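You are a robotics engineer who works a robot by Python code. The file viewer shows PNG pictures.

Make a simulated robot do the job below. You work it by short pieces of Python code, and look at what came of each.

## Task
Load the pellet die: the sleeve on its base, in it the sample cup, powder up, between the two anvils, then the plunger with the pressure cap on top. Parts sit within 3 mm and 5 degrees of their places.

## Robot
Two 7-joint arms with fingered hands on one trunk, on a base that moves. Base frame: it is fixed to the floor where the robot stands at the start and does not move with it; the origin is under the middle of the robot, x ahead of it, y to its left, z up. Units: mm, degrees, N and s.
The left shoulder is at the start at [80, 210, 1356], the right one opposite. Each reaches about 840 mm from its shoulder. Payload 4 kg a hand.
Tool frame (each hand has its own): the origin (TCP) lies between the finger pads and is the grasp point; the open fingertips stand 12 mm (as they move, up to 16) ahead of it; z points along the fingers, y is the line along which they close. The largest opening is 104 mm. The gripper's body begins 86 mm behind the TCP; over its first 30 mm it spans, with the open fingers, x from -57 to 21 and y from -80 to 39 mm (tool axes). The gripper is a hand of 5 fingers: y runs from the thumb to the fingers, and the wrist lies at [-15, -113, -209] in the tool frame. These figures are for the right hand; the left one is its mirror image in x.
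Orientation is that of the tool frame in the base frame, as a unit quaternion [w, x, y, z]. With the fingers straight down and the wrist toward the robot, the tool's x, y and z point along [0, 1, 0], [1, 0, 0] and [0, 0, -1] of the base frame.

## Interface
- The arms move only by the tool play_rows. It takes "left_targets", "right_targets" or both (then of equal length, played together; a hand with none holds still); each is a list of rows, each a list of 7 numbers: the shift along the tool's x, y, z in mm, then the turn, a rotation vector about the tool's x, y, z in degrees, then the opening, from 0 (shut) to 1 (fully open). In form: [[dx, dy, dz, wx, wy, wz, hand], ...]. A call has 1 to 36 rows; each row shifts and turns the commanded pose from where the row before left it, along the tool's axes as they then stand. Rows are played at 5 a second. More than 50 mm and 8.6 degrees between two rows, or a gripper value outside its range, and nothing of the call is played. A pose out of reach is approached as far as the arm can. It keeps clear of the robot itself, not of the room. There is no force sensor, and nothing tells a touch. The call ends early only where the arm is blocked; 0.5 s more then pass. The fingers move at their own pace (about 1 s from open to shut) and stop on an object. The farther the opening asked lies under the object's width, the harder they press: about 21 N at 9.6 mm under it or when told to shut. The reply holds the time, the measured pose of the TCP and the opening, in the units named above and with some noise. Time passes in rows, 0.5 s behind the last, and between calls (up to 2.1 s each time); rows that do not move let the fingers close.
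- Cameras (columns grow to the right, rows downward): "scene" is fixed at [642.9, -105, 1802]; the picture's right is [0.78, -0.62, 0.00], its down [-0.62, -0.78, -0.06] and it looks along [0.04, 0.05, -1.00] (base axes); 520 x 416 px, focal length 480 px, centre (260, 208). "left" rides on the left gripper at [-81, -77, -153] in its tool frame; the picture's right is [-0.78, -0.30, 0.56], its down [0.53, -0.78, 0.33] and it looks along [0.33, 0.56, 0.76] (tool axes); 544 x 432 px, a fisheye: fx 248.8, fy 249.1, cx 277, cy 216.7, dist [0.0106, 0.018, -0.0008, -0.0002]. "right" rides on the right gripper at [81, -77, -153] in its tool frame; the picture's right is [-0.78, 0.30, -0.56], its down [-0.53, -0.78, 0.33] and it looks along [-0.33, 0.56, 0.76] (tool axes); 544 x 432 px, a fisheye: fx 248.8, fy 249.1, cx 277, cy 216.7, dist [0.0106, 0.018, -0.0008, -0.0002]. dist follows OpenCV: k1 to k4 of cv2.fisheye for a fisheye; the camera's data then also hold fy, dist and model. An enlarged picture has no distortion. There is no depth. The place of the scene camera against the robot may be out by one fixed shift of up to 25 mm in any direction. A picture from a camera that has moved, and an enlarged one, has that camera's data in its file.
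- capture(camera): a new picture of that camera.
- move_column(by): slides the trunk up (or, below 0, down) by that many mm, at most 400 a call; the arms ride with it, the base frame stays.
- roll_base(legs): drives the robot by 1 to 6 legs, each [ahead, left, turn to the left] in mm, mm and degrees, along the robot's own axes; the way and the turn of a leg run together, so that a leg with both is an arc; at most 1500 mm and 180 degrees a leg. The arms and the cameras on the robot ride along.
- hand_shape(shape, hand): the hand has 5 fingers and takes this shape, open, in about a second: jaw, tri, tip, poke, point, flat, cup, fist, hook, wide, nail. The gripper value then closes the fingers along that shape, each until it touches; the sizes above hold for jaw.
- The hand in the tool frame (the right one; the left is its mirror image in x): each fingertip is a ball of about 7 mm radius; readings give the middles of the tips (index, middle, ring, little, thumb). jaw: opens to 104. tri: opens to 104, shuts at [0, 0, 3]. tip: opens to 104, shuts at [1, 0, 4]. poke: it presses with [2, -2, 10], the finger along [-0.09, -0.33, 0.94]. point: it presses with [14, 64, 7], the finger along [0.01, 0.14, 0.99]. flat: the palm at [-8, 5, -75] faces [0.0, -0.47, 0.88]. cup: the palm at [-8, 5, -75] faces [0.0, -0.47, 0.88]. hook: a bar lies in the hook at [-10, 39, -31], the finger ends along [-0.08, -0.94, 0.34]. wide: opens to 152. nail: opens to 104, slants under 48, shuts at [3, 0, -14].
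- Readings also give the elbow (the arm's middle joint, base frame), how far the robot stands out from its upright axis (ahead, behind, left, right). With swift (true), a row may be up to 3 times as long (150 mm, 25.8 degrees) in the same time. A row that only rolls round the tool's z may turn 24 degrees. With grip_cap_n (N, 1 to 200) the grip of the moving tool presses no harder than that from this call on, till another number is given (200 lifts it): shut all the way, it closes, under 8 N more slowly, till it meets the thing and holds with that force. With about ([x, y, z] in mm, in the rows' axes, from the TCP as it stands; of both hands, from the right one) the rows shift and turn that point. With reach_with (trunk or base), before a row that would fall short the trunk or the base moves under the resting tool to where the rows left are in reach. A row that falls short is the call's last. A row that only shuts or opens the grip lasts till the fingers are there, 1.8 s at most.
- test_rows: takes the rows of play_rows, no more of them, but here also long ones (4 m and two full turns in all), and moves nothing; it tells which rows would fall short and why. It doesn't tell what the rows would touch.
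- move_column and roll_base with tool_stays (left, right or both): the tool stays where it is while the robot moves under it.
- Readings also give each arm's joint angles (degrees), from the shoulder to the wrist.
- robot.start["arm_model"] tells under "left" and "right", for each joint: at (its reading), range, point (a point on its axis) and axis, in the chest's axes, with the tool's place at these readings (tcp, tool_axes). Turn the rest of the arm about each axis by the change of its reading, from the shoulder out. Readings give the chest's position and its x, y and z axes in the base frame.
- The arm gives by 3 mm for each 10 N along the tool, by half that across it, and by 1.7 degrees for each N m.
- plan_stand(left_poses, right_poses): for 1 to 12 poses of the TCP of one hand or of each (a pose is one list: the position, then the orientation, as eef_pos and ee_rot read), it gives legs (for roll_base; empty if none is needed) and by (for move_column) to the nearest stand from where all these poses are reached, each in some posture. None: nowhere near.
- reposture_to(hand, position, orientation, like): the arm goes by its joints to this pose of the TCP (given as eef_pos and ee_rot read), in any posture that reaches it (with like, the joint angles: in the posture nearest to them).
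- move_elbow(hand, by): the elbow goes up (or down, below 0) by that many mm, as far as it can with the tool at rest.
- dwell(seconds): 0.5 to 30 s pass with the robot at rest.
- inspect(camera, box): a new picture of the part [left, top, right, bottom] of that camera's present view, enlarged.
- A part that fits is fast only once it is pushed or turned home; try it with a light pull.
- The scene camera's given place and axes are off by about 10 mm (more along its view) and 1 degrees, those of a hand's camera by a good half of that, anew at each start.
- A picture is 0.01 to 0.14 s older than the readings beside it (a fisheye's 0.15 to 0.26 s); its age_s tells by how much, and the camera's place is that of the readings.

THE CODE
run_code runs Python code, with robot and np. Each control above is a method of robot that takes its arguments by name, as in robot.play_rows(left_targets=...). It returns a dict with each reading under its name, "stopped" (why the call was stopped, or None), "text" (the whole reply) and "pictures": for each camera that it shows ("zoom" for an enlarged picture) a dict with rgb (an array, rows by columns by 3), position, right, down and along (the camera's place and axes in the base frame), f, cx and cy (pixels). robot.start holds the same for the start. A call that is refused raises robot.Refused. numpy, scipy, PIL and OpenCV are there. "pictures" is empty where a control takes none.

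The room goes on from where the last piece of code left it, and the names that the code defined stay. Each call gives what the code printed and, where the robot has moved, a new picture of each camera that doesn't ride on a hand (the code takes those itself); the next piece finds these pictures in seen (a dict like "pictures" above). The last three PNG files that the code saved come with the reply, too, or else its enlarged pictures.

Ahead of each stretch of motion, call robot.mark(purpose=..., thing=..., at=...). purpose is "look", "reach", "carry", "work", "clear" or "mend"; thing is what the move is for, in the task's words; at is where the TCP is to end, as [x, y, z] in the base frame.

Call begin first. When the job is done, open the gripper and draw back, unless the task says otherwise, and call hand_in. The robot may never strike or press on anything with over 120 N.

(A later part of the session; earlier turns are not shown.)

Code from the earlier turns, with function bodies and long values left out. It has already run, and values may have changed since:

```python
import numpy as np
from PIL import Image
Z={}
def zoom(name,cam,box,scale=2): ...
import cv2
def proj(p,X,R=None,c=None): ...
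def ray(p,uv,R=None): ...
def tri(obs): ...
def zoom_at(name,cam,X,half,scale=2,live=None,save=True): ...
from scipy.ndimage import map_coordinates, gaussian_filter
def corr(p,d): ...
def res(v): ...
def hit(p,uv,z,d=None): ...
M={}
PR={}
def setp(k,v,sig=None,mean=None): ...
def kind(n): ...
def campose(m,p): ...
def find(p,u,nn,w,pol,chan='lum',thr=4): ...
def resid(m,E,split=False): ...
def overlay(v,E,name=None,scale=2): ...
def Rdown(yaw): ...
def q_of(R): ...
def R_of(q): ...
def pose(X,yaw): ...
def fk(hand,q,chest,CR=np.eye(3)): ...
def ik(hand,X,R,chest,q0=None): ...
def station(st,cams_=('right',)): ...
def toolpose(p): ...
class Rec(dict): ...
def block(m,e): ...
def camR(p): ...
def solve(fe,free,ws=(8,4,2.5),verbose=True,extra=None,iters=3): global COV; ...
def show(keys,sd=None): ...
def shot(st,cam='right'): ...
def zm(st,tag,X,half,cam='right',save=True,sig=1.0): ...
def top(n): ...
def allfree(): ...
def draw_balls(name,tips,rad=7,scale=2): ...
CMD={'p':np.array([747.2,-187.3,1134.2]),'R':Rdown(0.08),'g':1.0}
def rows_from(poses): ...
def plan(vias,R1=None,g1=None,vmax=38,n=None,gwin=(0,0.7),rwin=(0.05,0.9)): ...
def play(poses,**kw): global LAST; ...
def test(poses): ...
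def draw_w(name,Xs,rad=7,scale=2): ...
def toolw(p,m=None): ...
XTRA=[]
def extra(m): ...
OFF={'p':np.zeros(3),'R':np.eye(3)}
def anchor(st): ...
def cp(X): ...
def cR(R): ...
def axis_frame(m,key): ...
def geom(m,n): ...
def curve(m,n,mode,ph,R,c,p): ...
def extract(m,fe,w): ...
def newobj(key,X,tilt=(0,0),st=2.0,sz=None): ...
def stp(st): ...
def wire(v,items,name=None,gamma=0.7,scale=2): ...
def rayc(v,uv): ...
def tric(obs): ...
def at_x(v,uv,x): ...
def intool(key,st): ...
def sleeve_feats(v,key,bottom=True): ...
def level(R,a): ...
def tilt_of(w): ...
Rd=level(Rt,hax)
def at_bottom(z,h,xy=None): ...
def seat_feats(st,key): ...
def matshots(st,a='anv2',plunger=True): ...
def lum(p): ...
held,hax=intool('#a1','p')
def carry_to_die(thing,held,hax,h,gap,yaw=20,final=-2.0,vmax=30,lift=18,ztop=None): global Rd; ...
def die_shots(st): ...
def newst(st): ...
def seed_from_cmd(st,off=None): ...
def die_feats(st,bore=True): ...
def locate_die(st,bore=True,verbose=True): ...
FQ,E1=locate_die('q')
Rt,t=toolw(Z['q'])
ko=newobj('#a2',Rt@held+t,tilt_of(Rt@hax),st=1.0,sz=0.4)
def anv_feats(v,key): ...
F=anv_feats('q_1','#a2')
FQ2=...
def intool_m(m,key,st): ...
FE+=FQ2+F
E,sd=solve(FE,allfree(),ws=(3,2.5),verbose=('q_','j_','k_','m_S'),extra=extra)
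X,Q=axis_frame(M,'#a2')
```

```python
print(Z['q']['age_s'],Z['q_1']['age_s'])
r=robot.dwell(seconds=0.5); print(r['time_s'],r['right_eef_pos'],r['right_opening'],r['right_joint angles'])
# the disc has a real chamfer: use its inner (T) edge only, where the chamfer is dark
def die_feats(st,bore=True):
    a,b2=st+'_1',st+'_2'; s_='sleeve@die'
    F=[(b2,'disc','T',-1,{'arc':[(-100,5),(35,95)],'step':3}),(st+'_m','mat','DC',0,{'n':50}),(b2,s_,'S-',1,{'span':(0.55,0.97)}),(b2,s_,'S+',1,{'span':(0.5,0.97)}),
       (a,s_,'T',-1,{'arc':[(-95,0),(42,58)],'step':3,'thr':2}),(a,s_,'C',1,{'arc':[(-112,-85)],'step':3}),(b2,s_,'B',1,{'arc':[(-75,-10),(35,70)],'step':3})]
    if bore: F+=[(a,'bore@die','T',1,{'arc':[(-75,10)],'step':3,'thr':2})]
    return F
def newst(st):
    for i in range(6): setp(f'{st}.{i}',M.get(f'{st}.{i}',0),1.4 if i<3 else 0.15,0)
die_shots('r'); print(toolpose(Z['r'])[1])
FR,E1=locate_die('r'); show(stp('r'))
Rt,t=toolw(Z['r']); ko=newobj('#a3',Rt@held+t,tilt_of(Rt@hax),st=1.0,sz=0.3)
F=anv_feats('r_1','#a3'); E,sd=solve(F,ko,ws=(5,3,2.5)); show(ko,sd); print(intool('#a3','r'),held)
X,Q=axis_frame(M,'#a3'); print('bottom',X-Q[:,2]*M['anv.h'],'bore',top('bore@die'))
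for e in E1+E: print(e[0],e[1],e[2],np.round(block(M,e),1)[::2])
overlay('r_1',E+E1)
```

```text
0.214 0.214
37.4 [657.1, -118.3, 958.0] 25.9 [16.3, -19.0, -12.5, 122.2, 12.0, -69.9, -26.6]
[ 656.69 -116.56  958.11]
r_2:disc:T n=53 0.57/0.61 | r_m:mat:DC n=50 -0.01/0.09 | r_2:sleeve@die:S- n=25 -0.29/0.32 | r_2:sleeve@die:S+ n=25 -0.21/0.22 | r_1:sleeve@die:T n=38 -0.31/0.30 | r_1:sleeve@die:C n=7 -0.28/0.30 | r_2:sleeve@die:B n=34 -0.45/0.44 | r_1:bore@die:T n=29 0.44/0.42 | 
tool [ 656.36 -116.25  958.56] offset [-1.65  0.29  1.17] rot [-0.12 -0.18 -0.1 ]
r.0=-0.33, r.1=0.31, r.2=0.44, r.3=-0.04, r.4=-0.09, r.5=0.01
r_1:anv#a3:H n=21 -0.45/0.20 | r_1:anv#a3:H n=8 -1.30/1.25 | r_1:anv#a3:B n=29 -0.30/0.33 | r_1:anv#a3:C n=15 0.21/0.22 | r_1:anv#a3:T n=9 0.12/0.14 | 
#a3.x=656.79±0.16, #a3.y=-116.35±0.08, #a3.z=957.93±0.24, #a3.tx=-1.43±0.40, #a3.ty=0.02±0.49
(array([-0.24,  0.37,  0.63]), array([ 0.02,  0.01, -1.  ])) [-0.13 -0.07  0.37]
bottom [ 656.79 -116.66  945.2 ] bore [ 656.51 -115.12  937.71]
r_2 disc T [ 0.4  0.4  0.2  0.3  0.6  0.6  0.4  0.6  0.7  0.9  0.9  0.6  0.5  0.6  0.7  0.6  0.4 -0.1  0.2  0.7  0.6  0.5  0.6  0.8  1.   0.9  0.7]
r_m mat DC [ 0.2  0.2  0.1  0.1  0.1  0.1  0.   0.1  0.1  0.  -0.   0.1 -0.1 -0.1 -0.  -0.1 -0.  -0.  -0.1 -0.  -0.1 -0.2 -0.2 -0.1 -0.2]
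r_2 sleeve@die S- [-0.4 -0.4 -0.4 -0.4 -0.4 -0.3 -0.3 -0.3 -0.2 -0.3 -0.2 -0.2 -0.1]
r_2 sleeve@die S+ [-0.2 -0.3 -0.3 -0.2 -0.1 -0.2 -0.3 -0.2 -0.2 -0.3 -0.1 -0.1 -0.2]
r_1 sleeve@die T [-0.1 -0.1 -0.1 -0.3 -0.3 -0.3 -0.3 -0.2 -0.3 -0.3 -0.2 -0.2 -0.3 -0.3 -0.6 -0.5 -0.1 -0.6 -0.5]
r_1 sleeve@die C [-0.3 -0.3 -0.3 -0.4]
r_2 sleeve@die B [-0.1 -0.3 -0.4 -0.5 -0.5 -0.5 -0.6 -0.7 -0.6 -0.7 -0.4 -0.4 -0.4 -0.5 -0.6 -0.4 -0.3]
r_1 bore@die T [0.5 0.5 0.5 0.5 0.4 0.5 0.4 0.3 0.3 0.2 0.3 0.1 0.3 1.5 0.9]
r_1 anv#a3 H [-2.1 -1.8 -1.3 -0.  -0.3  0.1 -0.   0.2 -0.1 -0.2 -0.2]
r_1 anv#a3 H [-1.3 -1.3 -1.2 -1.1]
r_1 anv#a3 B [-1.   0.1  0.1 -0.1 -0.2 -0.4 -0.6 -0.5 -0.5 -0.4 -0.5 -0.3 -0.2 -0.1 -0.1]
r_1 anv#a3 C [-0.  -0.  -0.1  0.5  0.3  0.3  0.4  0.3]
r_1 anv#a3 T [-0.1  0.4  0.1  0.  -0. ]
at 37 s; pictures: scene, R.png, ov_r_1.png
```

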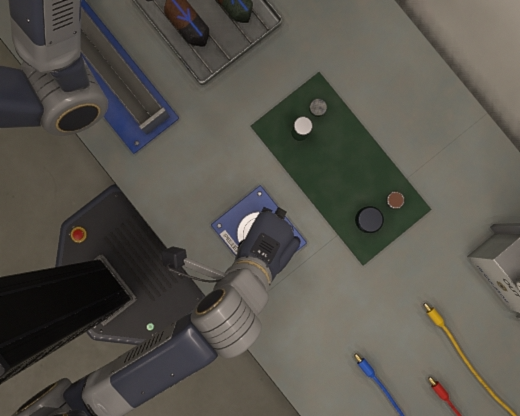

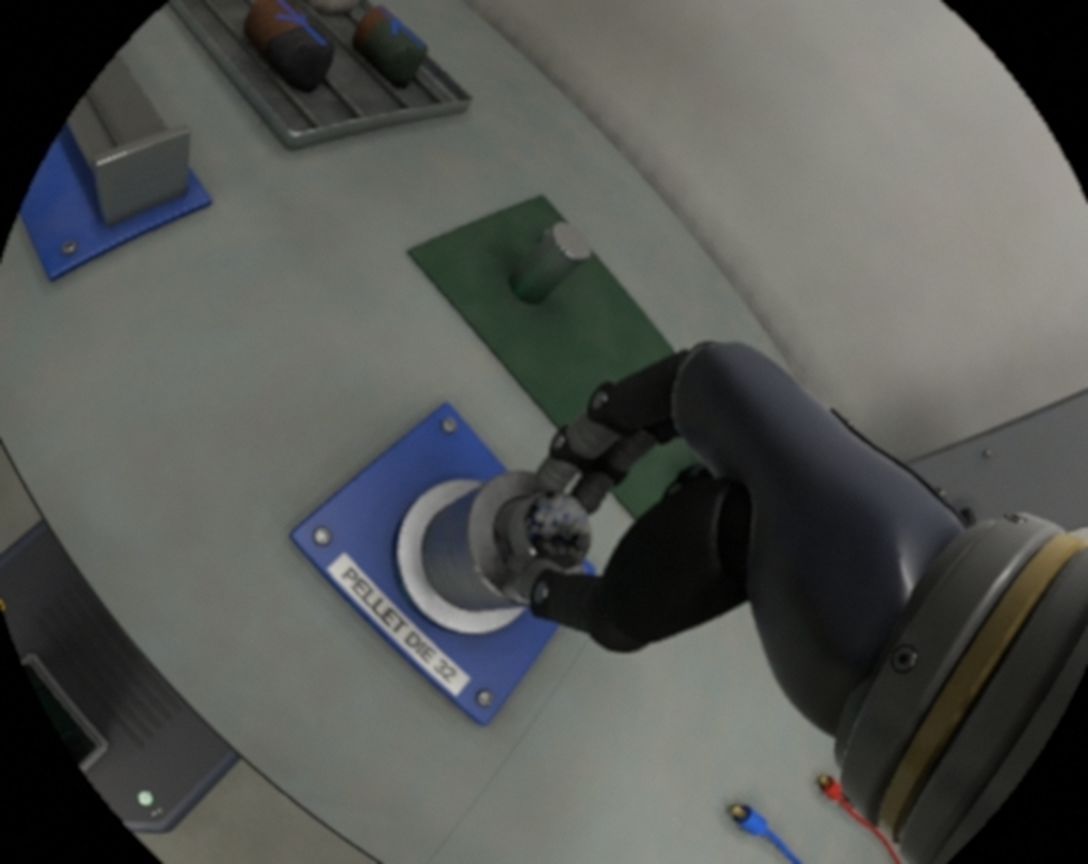

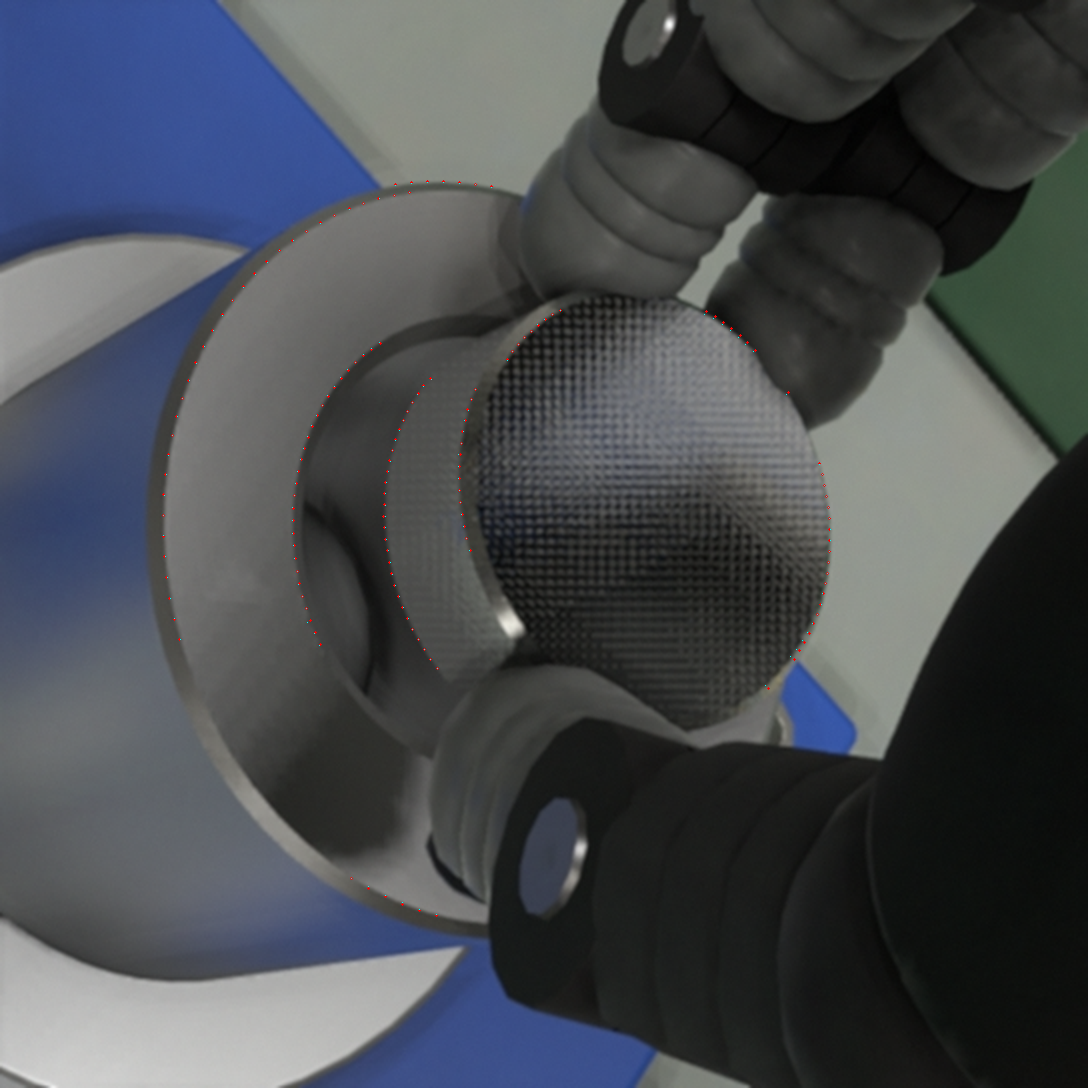

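```python
def warp_to(src,dst):
    a,b_=Z[src],Z[dst]; s=b_['f']/a['f']; H,W=b_['rgb'].shape[:2]
    A=np.array([[s,0,b_['cx']-.5-s*(a['cx']-.5)],[0,s,b_['cy']-.5-s*(a['cy']-.5)]])
    return cv2.warpAffine(a['rgb'],A,(W,H),flags=cv2.INTER_CUBIC)
def compare(src,dst,box,name='cmp',sc=4):
    w=warp_to(src,dst); d=Z[dst]['rgb']; x0,y0,x1,y1=box
    def ed(i):
        g=np.sqrt(gaussian_filter(i.astype(float),(0.8,0.8,0)))
        e=np.sqrt(sum(np.gradient(g[...,c],axis=a)**2 for c in range(3) for a in(0,1))); return np.clip(e*420,0,255)
    o=np.dstack([ed(w),ed(d),ed(d)]).astype(np.uint8)[y0:y1,x0:x1]
    Image.fromarray(o).resize(((x1-x0)*sc,(y1-y0)*sc),Image.BICUBIC).save(name+'.png')
compare('p_1','r_1',(170,120,440,390))
```

```text
at 37 s; pictures: cmp.png
```

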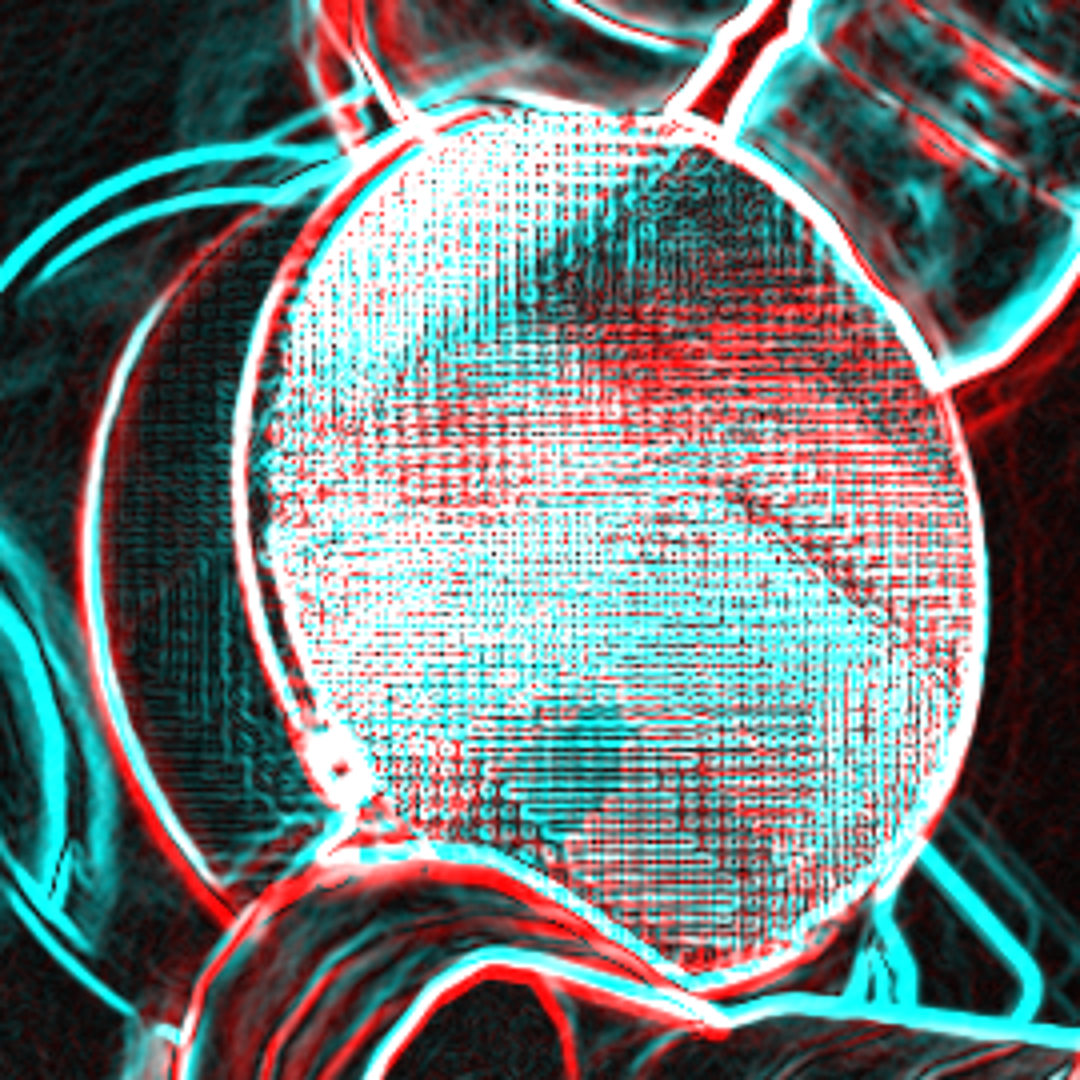

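```python
M['disc.r']=40.3; M['disc.c']=0.65; PR['disc.c']=(0.65,0.1)
FE4=[]
for f in FE:
    v,n,mode,pol,o=f
    if v.startswith('q_'): continue
    if n=='disc' and mode=='H':
        if v in('L3','R3'): FE4.append((v,n,'T',-1,{'arc':[(110,250)]}))
        elif v=='d_2': FE4.append((v,n,'T',-1,{'arc':[(-210,-70),(45,85)],'step':3}))
        else: FE4.append((v,n,'T',-1,{'arc':[(-105,-70),(50,85)],'step':3}))
    else: FE4.append(f)
XTRA.pop()
for k in [k for k in M if k.startswith(('#a2','#a3'))]+stp('q'): M.pop(k)
for s_ in ['o','a','b','c','d','e','j','k','l','m','n','p','r']: newst(s_)
FE=FE4+FR
E,sd=solve(FE,allfree(),ws=(3,2.5),verbose=('r_','d_2','m_S'),extra=extra)
show([k for k in allfree() if k.startswith(('right','mat','anv','#a','sleeve','bore','disc','boss','r.'))],sd)
anchor('r'); h1,a1_=intool('#a1','p'); print(h1,np.degrees(a1_))
held=h1+[0,0.2,0.05]; hax=np.array([0.008,0.003,-1]); hax/=np.linalg.norm(hax); HB=M['anv.h']
Rt,t=toolw(Z['r']); print('bottom',Rt@(held-hax*HB)+t,'bore',top('bore@die'))
```

```text
d_2:disc:T n=61 -0.16/0.15 | m_S:sleeve@die:T n=72 -0.01/0.05 | m_S:bore@die:T n=72 -0.13/0.14 | m_S:disc:T n=72 -0.05/0.13 | r_2:disc:T n=53 0.07/0.21 | r_m:mat:DC n=50 -0.02/0.12 | r_2:sleeve@die:S- n=25 -0.05/0.08 | r_2:sleeve@die:S+ n=25 -0.01/0.05 | r_1:sleeve@die:T n=38 -0.33/0.30 | r_1:sleeve@die:C n=8 -0.09/0.37 | r_2:sleeve@die:B n=34 -0.02/0.10 | r_1:bore@die:T n=29 0.50/0.46 | 
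right0=-0.93±0.32, right1=-1.31±0.41, right2=-1.47±0.89, right3=0.24±0.09, right4=-0.10±0.07, right5=0.81±0.11, boss.x=656.96±0.66, boss.y=-114.93±0.57, sleeve.x=847.14±0.70, sleeve.y=-93.59±0.51, anv1.x=893.27±0.76, anv1.y=-161.64±0.56, anv2.x=892.47±0.78, anv2.y=3.46±0.59, mat.z=861.60±0.90, boss.z=888.72±0.88, disc.z=881.29±0.88, sleeve.h=56.51±0.21, sleeve.r=29.07±0.07, sleeve.c=0.95±0.03, anv.h=12.89±0.14, anv.r=15.83±0.04, anv.c=0.79±0.04, boss.r=14.72±0.06, boss.c=0.46±0.06, disc.r=40.14±0.13, disc.c=0.65±0.10, bore.r=16.26±0.04, bore.c=1.49±0.03, sleeve@die.x=656.87±0.66, sleeve@die.y=-115.17±0.57, #a1.x=892.46±0.81, #a1.y=-162.31±0.68, #a1.z=874.47±0.89, #a1.tx=-0.03±0.26, #a1.ty=-0.04±0.23, r.0=-0.11±0.47, r.1=0.32±0.45, r.2=0.64±0.48, r.3=-0.04±0.08, r.4=-0.03±0.09, r.5=0.00±0.08
tool [ 656.58 -116.24  958.75] offset [-1.43  0.3   1.37] rot [-0.12 -0.12 -0.11]
[-0.1  -0.16  0.27] [ -0.05   0.1  -57.3 ]
bottom [ 656.69 -116.44  945.55] bore [ 656.87 -115.17  937.8 ]
at 37 s; pictures: none, as the robot has not moved
```

```python
def part_pose(depth,h,zt=None,xy=None):
    b=top('bore@die'); zt=b[2] if zt is None else zt; xy=b[:2] if xy is None else xy
    return np.array([xy[0],xy[1],zt-depth+h])-Rd@held
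def hold(pl,n=2): return pl+[pl[-1]]*n
Rd=level(Rt,hax)
robot.mark(purpose='carry',thing='first anvil',at=[float(a) for a in part_pose(2,HB)])
pl=[(cp(part_pose(d,HB)),cR(Rd),0.0) for d in (-6,-3.2,-0.8,0.6,1.2)]
play(hold(pl))
die_shots('s'); FS_,E1=locate_die('s',bore=True)
Rt,t=toolw(Z['s']); print('bottom',Rt@(held-hax*HB)+t,'bore',top('bore@die'))
newobj('#a4',Rt@held+t,tilt_of(Rt@hax)); wire('s_1',[('anv#a4','T C B'),('bore@die','T C')]); compare('r_1','s_1',(150,120,420,390))
```

```text
t=38.9 rows=7 stopped=None pos=[657.1, -116.1, 951.2] err=[-1.13 -0.7   2.75] roterr=[-0.26  0.19  0.01] open=25.9
  tips [9.1, 19.0, 3.9] [-9.1, 19.1, 3.3] [1.2, -20.4, 3.2] q [16.3, -19.2, -12.4, 120.8, 12.4, -68.8, -26.8] chest [302.7, 40.4, 1355.4]
s_2:disc:T n=50 0.01/0.18 | s_m:mat:DC n=50 -0.02/0.08 | s_2:sleeve@die:S- n=25 -0.04/0.06 | s_2:sleeve@die:S+ n=25 -0.06/0.07 | s_1:sleeve@die:T n=34 -0.23/0.24 | s_1:sleeve@die:C n=7 0.08/0.20 | s_2:sleeve@die:B n=34 -0.01/0.13 | s_1:bore@die:T n=29 0.44/0.41 | 
tool [ 656.34 -114.74  950.48] offset [-1.88  0.66  2.04] rot [-0.4   0.21 -0.07]
bottom [ 656.34 -114.88  937.28] bore [ 656.87 -115.17  937.8 ]
at 39 s; pictures: scene, R.png, w_s_1.png, cmp.png
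```

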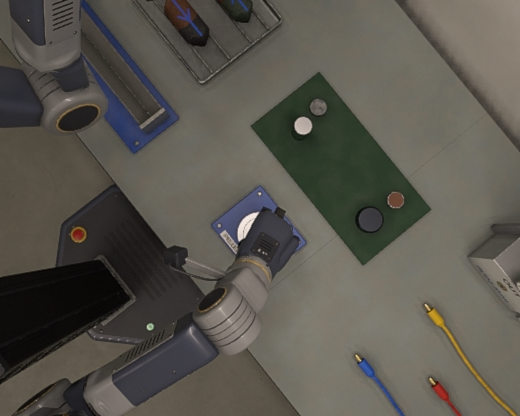

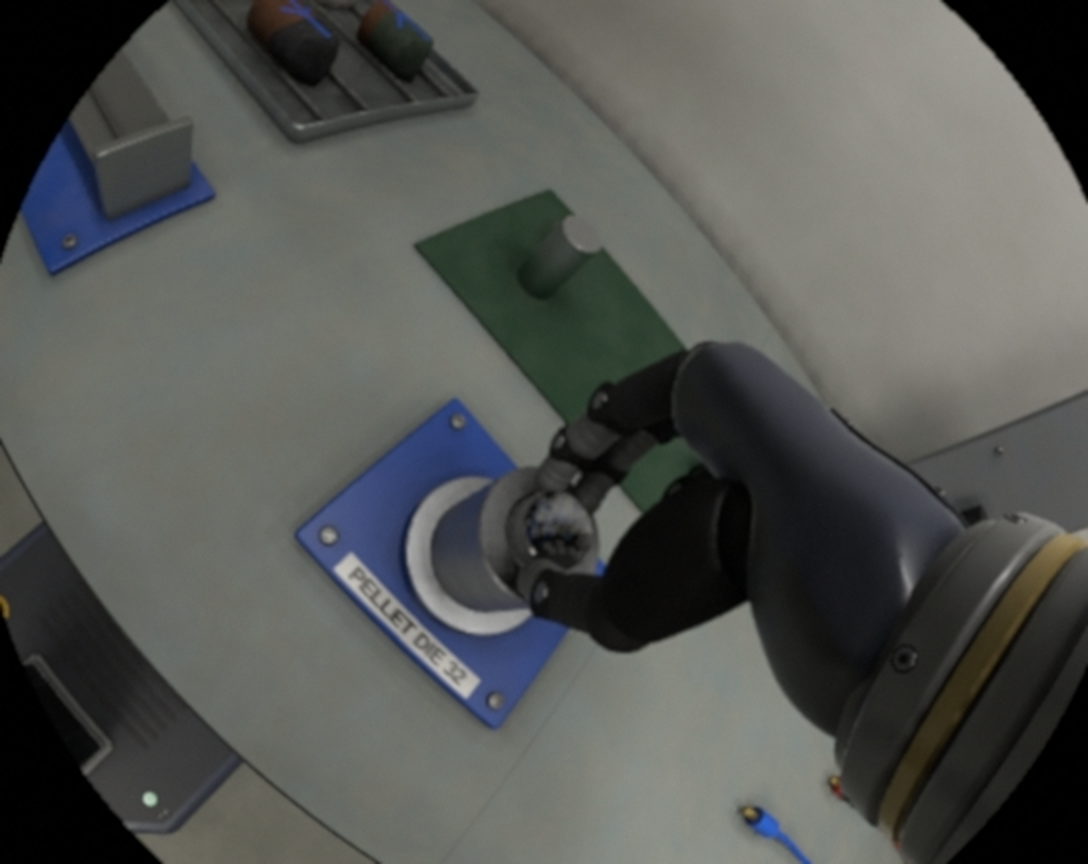

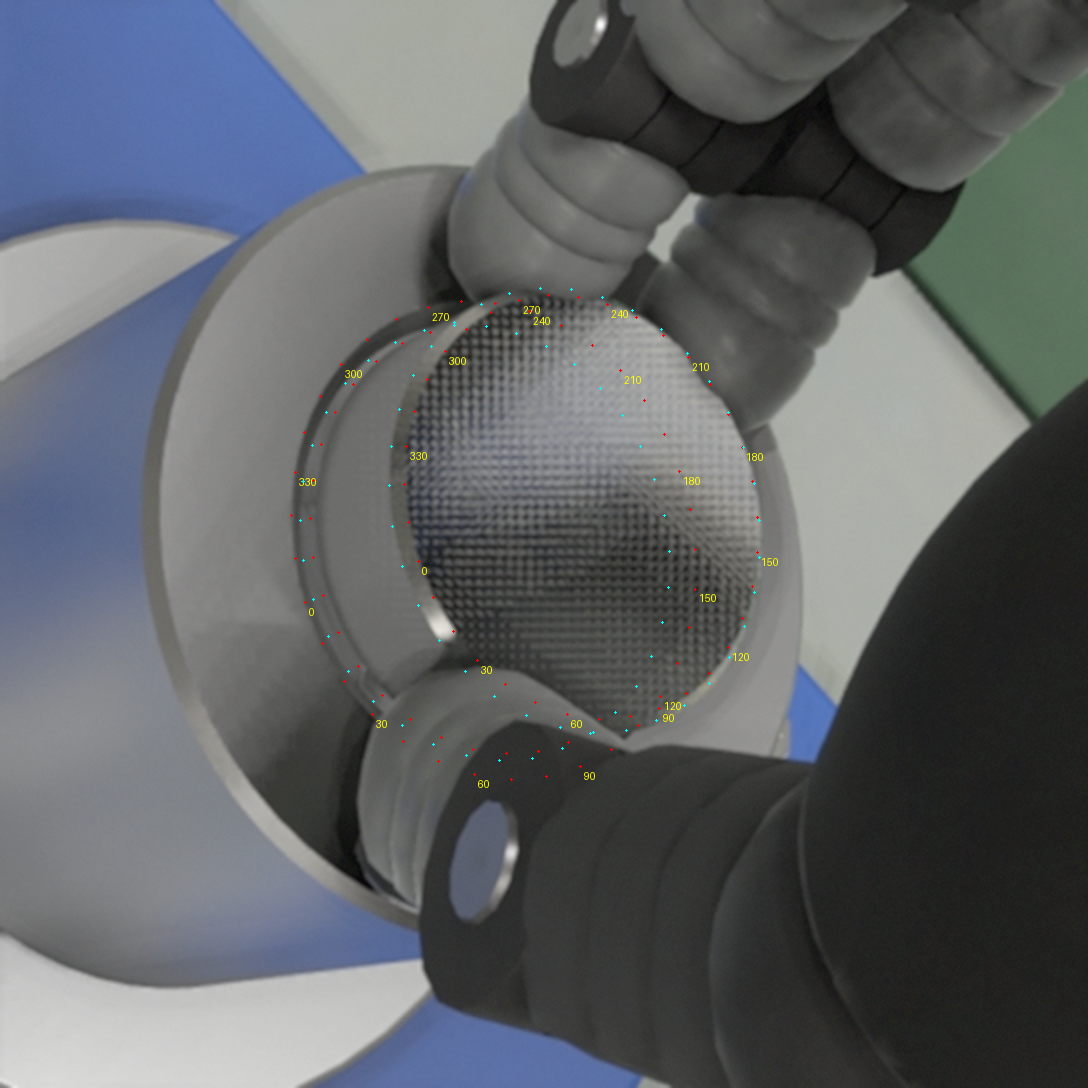

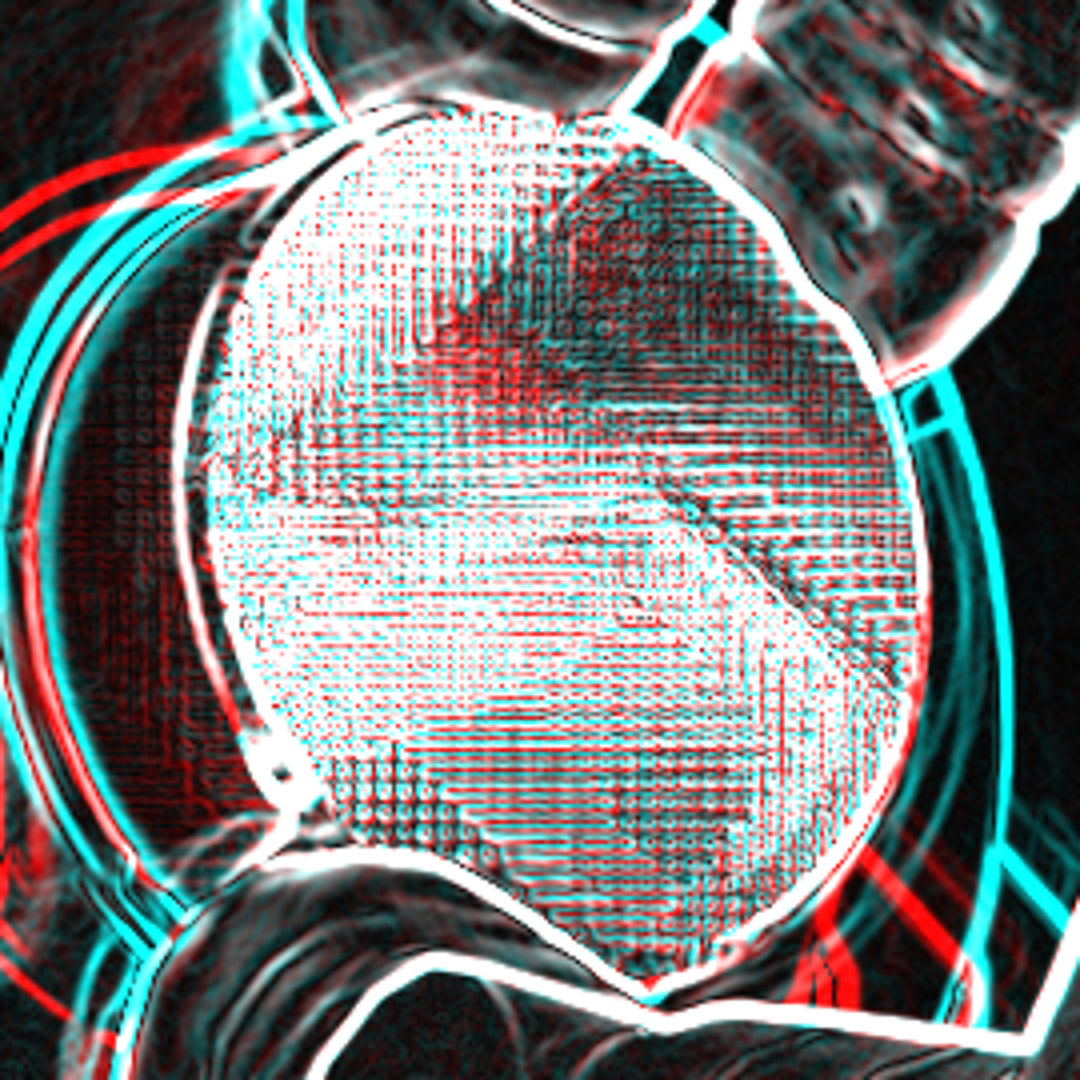

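```python
Rd=level(Rt,hax)
robot.mark(purpose='carry',thing='first anvil',at=[float(a) for a in part_pose(2,HB)])
pl=[(cp(part_pose(d,HB)),cR(Rd),0.0) for d in (1.2,2.1)]
play(hold(pl,2))
die_shots('t'); FT_,E1=locate_die('t',bore=True,verbose=False)
Rt,t=toolw(Z['t']); print('bottom',Rt@(held-hax*HB)+t,'bore',top('bore@die'), 'tilt',tilt_of(Rt@hax))
newobj('#a4',Rt@held+t,tilt_of(Rt@hax)); wire('t_1',[('anv#a4','T C B'),('bore@die','T C')]); compare('r_1','t_1',(150,120,420,390))
```

```text
t=39.8 rows=4 stopped=None pos=[658.1, -114.5, 949.7] err=[-0.58  1.25  2.83] roterr=[-0.06  0.19  0.01] open=25.9
  tips [9.1, 19.0, 3.9] [-9.1, 19.1, 3.3] [1.2, -20.4, 3.2] q [16.4, -19.2, -12.0, 120.5, 13.2, -68.4, -27.3] chest [302.2, 40.7, 1355.5]
tool [ 657.1  -114.46  950.21] offset [-1.58  1.3   3.33] rot [-0.28  0.19 -0.05]
bottom [ 657.17 -114.51  937.  ] bore [ 656.87 -115.17  937.8 ] tilt [ 0.12 -0.02]
at 40 s; pictures: scene, R.png, w_t_1.png, cmp.png
```

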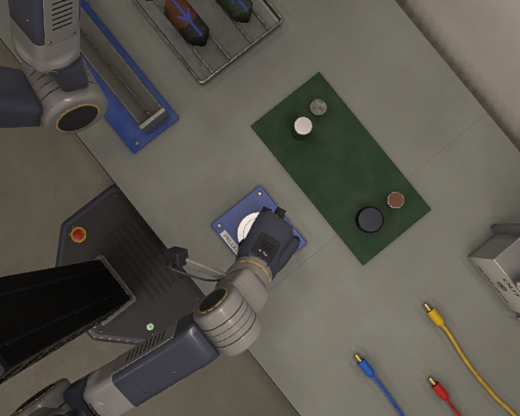

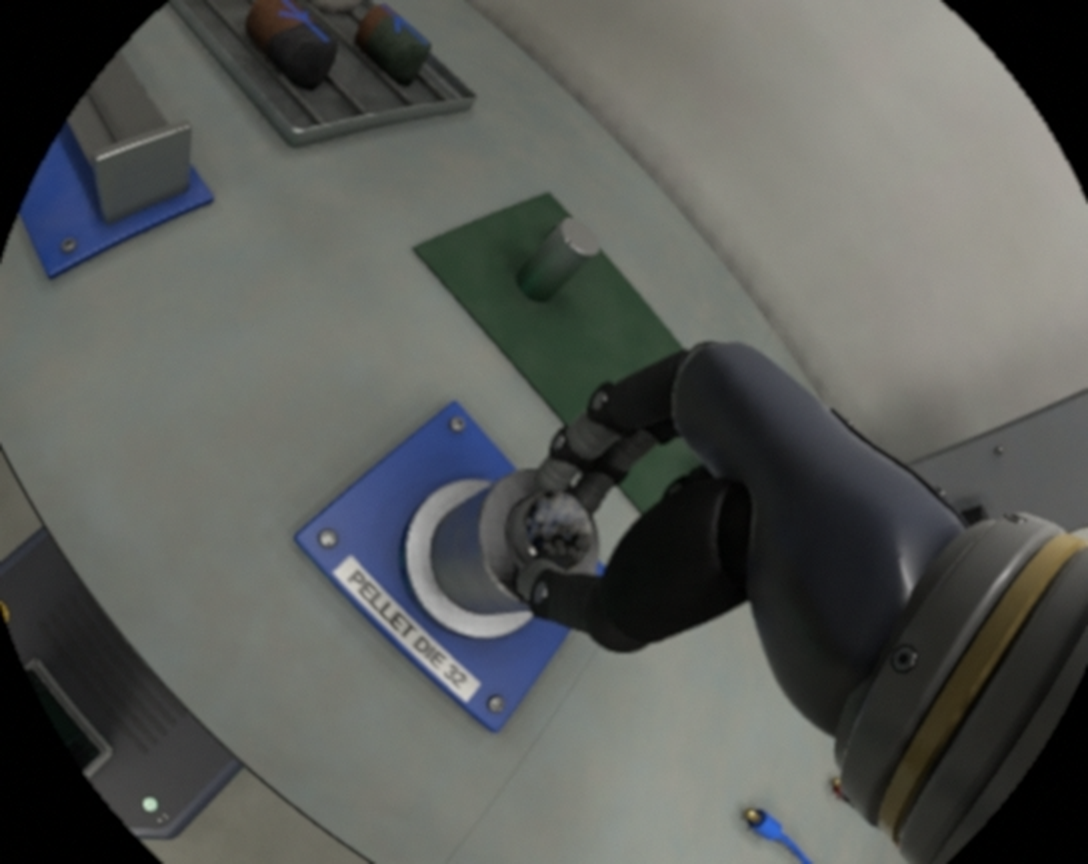

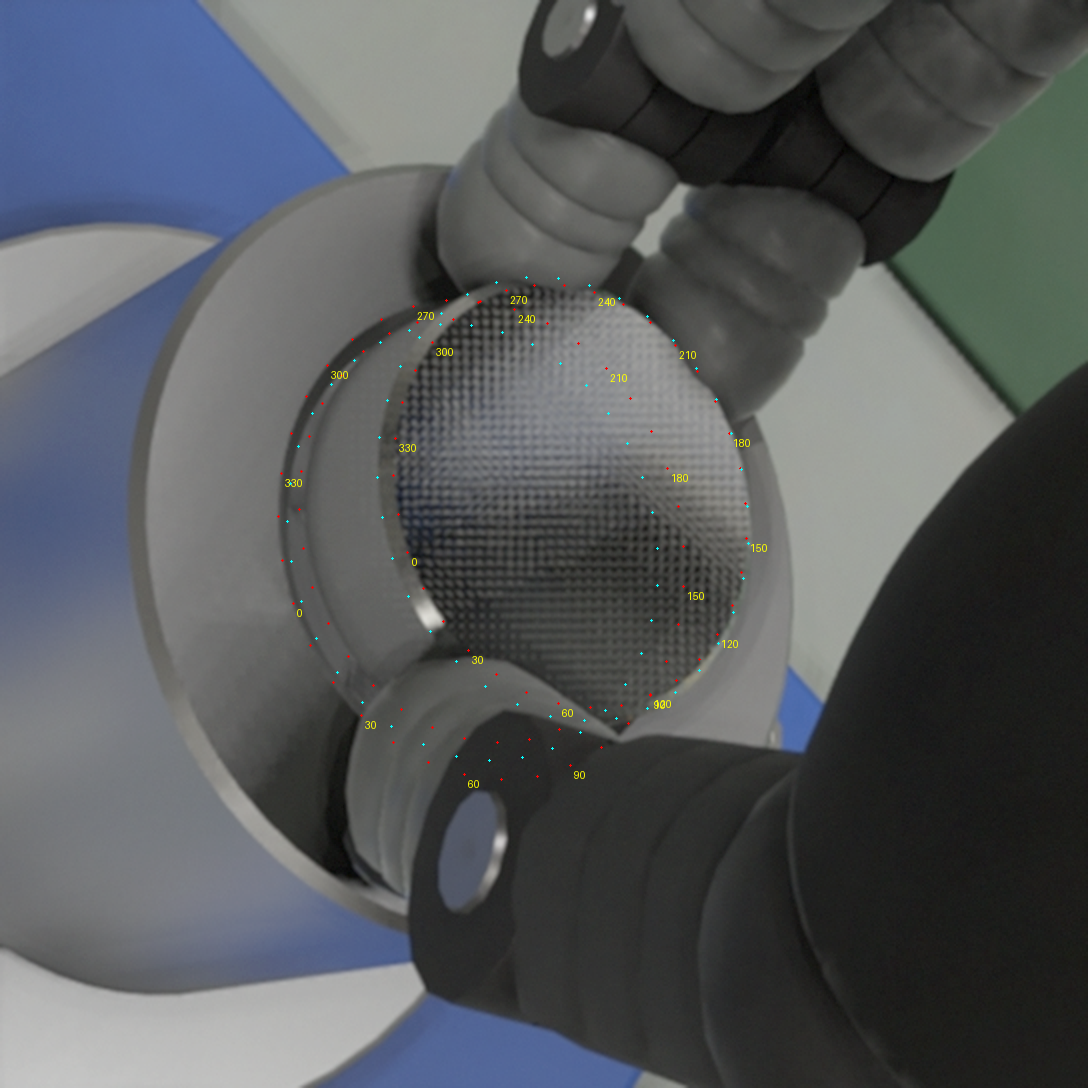

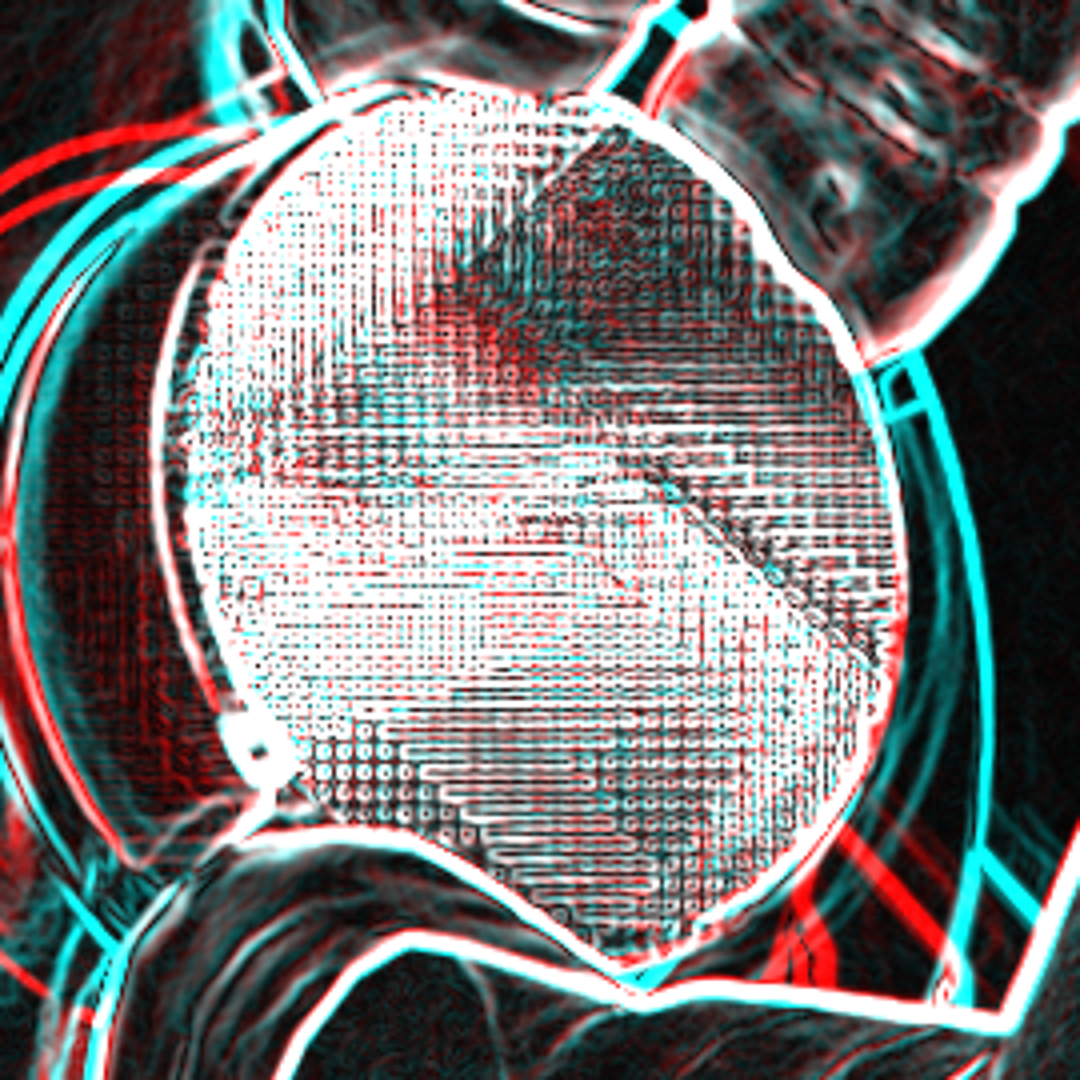

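```python
pl=[(CMD['p']+[-0.3,-0.65,0.9],CMD['R'].copy(),0.0)]
play(hold(pl,2))
die_shots('u'); FU_,E1=locate_die('u',bore=True,verbose=False)
Rt,t=toolw(Z['u']); print('bottom',Rt@(held-hax*HB)+t,'bore',top('bore@die'), 'tilt',tilt_of(Rt@hax))
newobj('#a4',Rt@held+t,tilt_of(Rt@hax)); wire('u_1',[('anv#a4','T C B'),('bore@die','T C')])
```

```text
t=40.5 rows=3 stopped=None pos=[658.0, -115.9, 950.0] err=[-0.38  0.5   2.23] roterr=[-0.06  0.19  0.01] open=25.9
  tips [9.1, 19.0, 3.9] [-9.1, 19.1, 3.3] [1.2, -20.4, 3.2] q [16.5, -19.4, -11.8, 120.7, 13.4, -68.4, -27.6] chest [302.7, 40.6, 1355.4]
tool [ 656.49 -115.17  950.2 ] offset [-1.89  1.23  2.43] rot [-0.27  0.27 -0.03]
bottom [ 656.54 -115.22  937.  ] bore [ 656.87 -115.17  937.8 ] tilt [0.13 0.07]
at 41 s; pictures: scene, R.png, w_u_1.png
```

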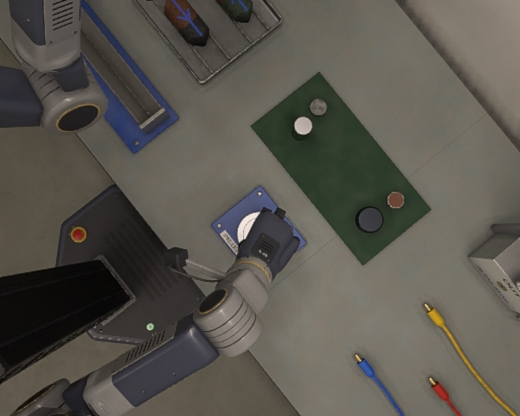

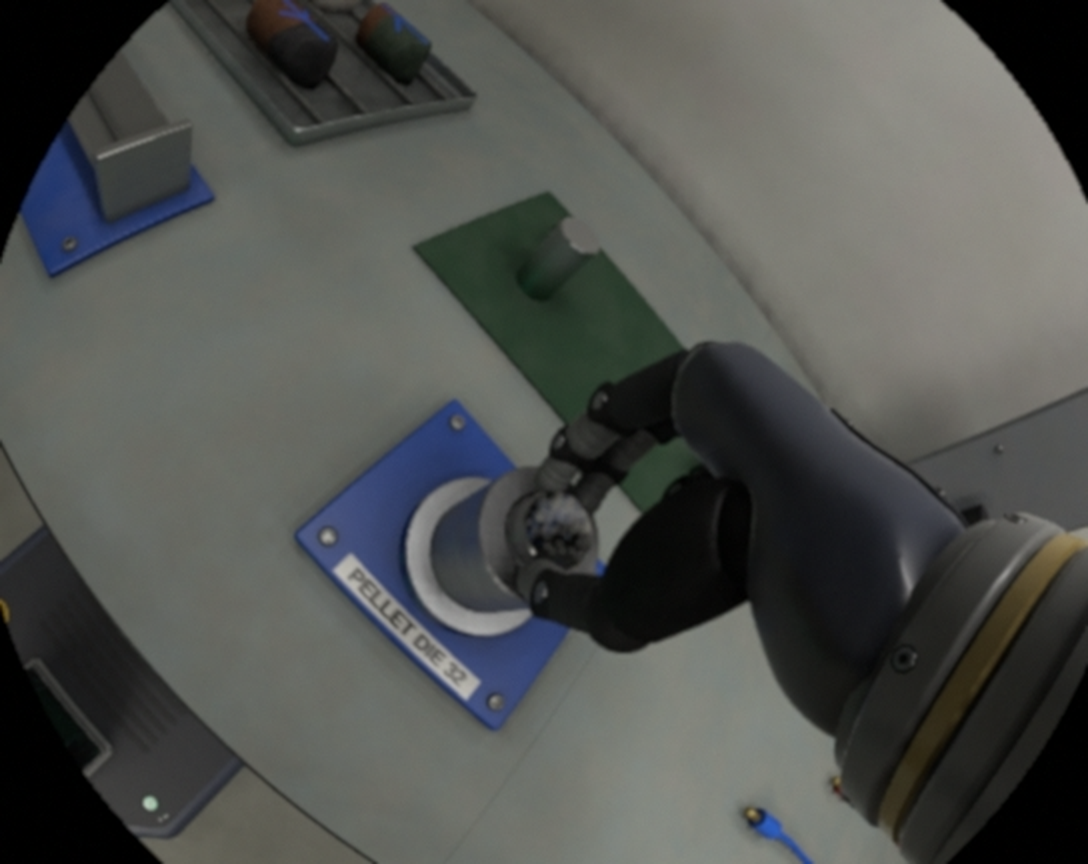

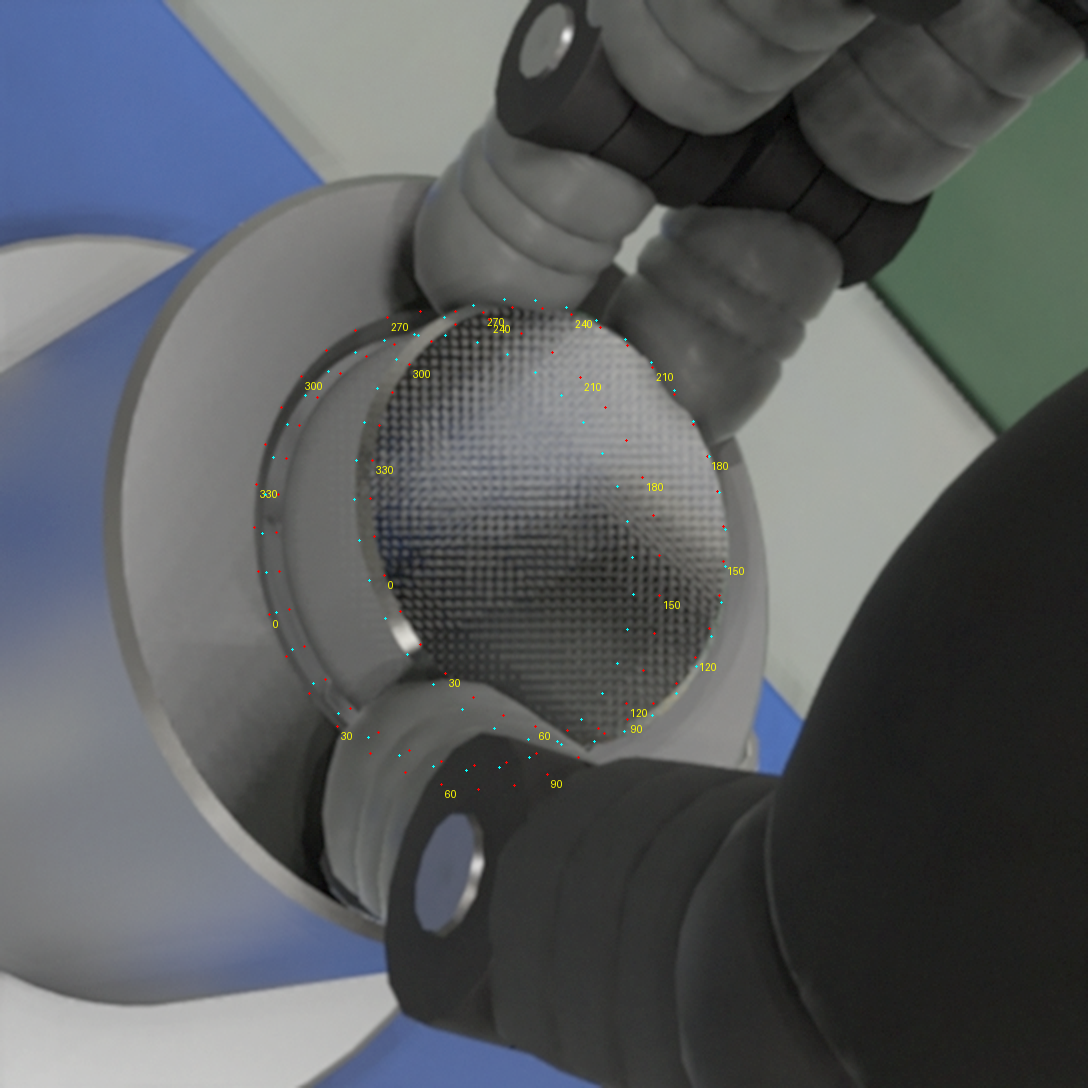

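```python
robot.mark(purpose='clear',thing='first anvil',at=[float(a) for a in t])
play([(CMD['p'].copy(),CMD['R'].copy(),0.42)]*2)
die_shots('v'); FV_,E1=locate_die('v',bore=True,verbose=False)
wire('v_1',[('bore@die','T C')])
```

```text
t=42.2 rows=2 stopped=None pos=[657.8, -116.2, 949.5] err=[-0.58  0.2   1.73] roterr=[-0.09  0.35  0.01] open=44.9
  tips [8.6, 28.8, 4.3] [-8.7, 30.7, 3.6] [0.7, -30.2, 3.4] q [16.5, -19.5, -11.8, 120.7, 13.3, -68.3, -27.6] chest [302.7, 40.4, 1355.4]
tool [ 656.09 -115.55  949.57] offset [-2.29  0.85  1.8 ] rot [-0.28  0.32 -0.07]
at 42 s; pictures: scene, R.png, w_v_1.png
```

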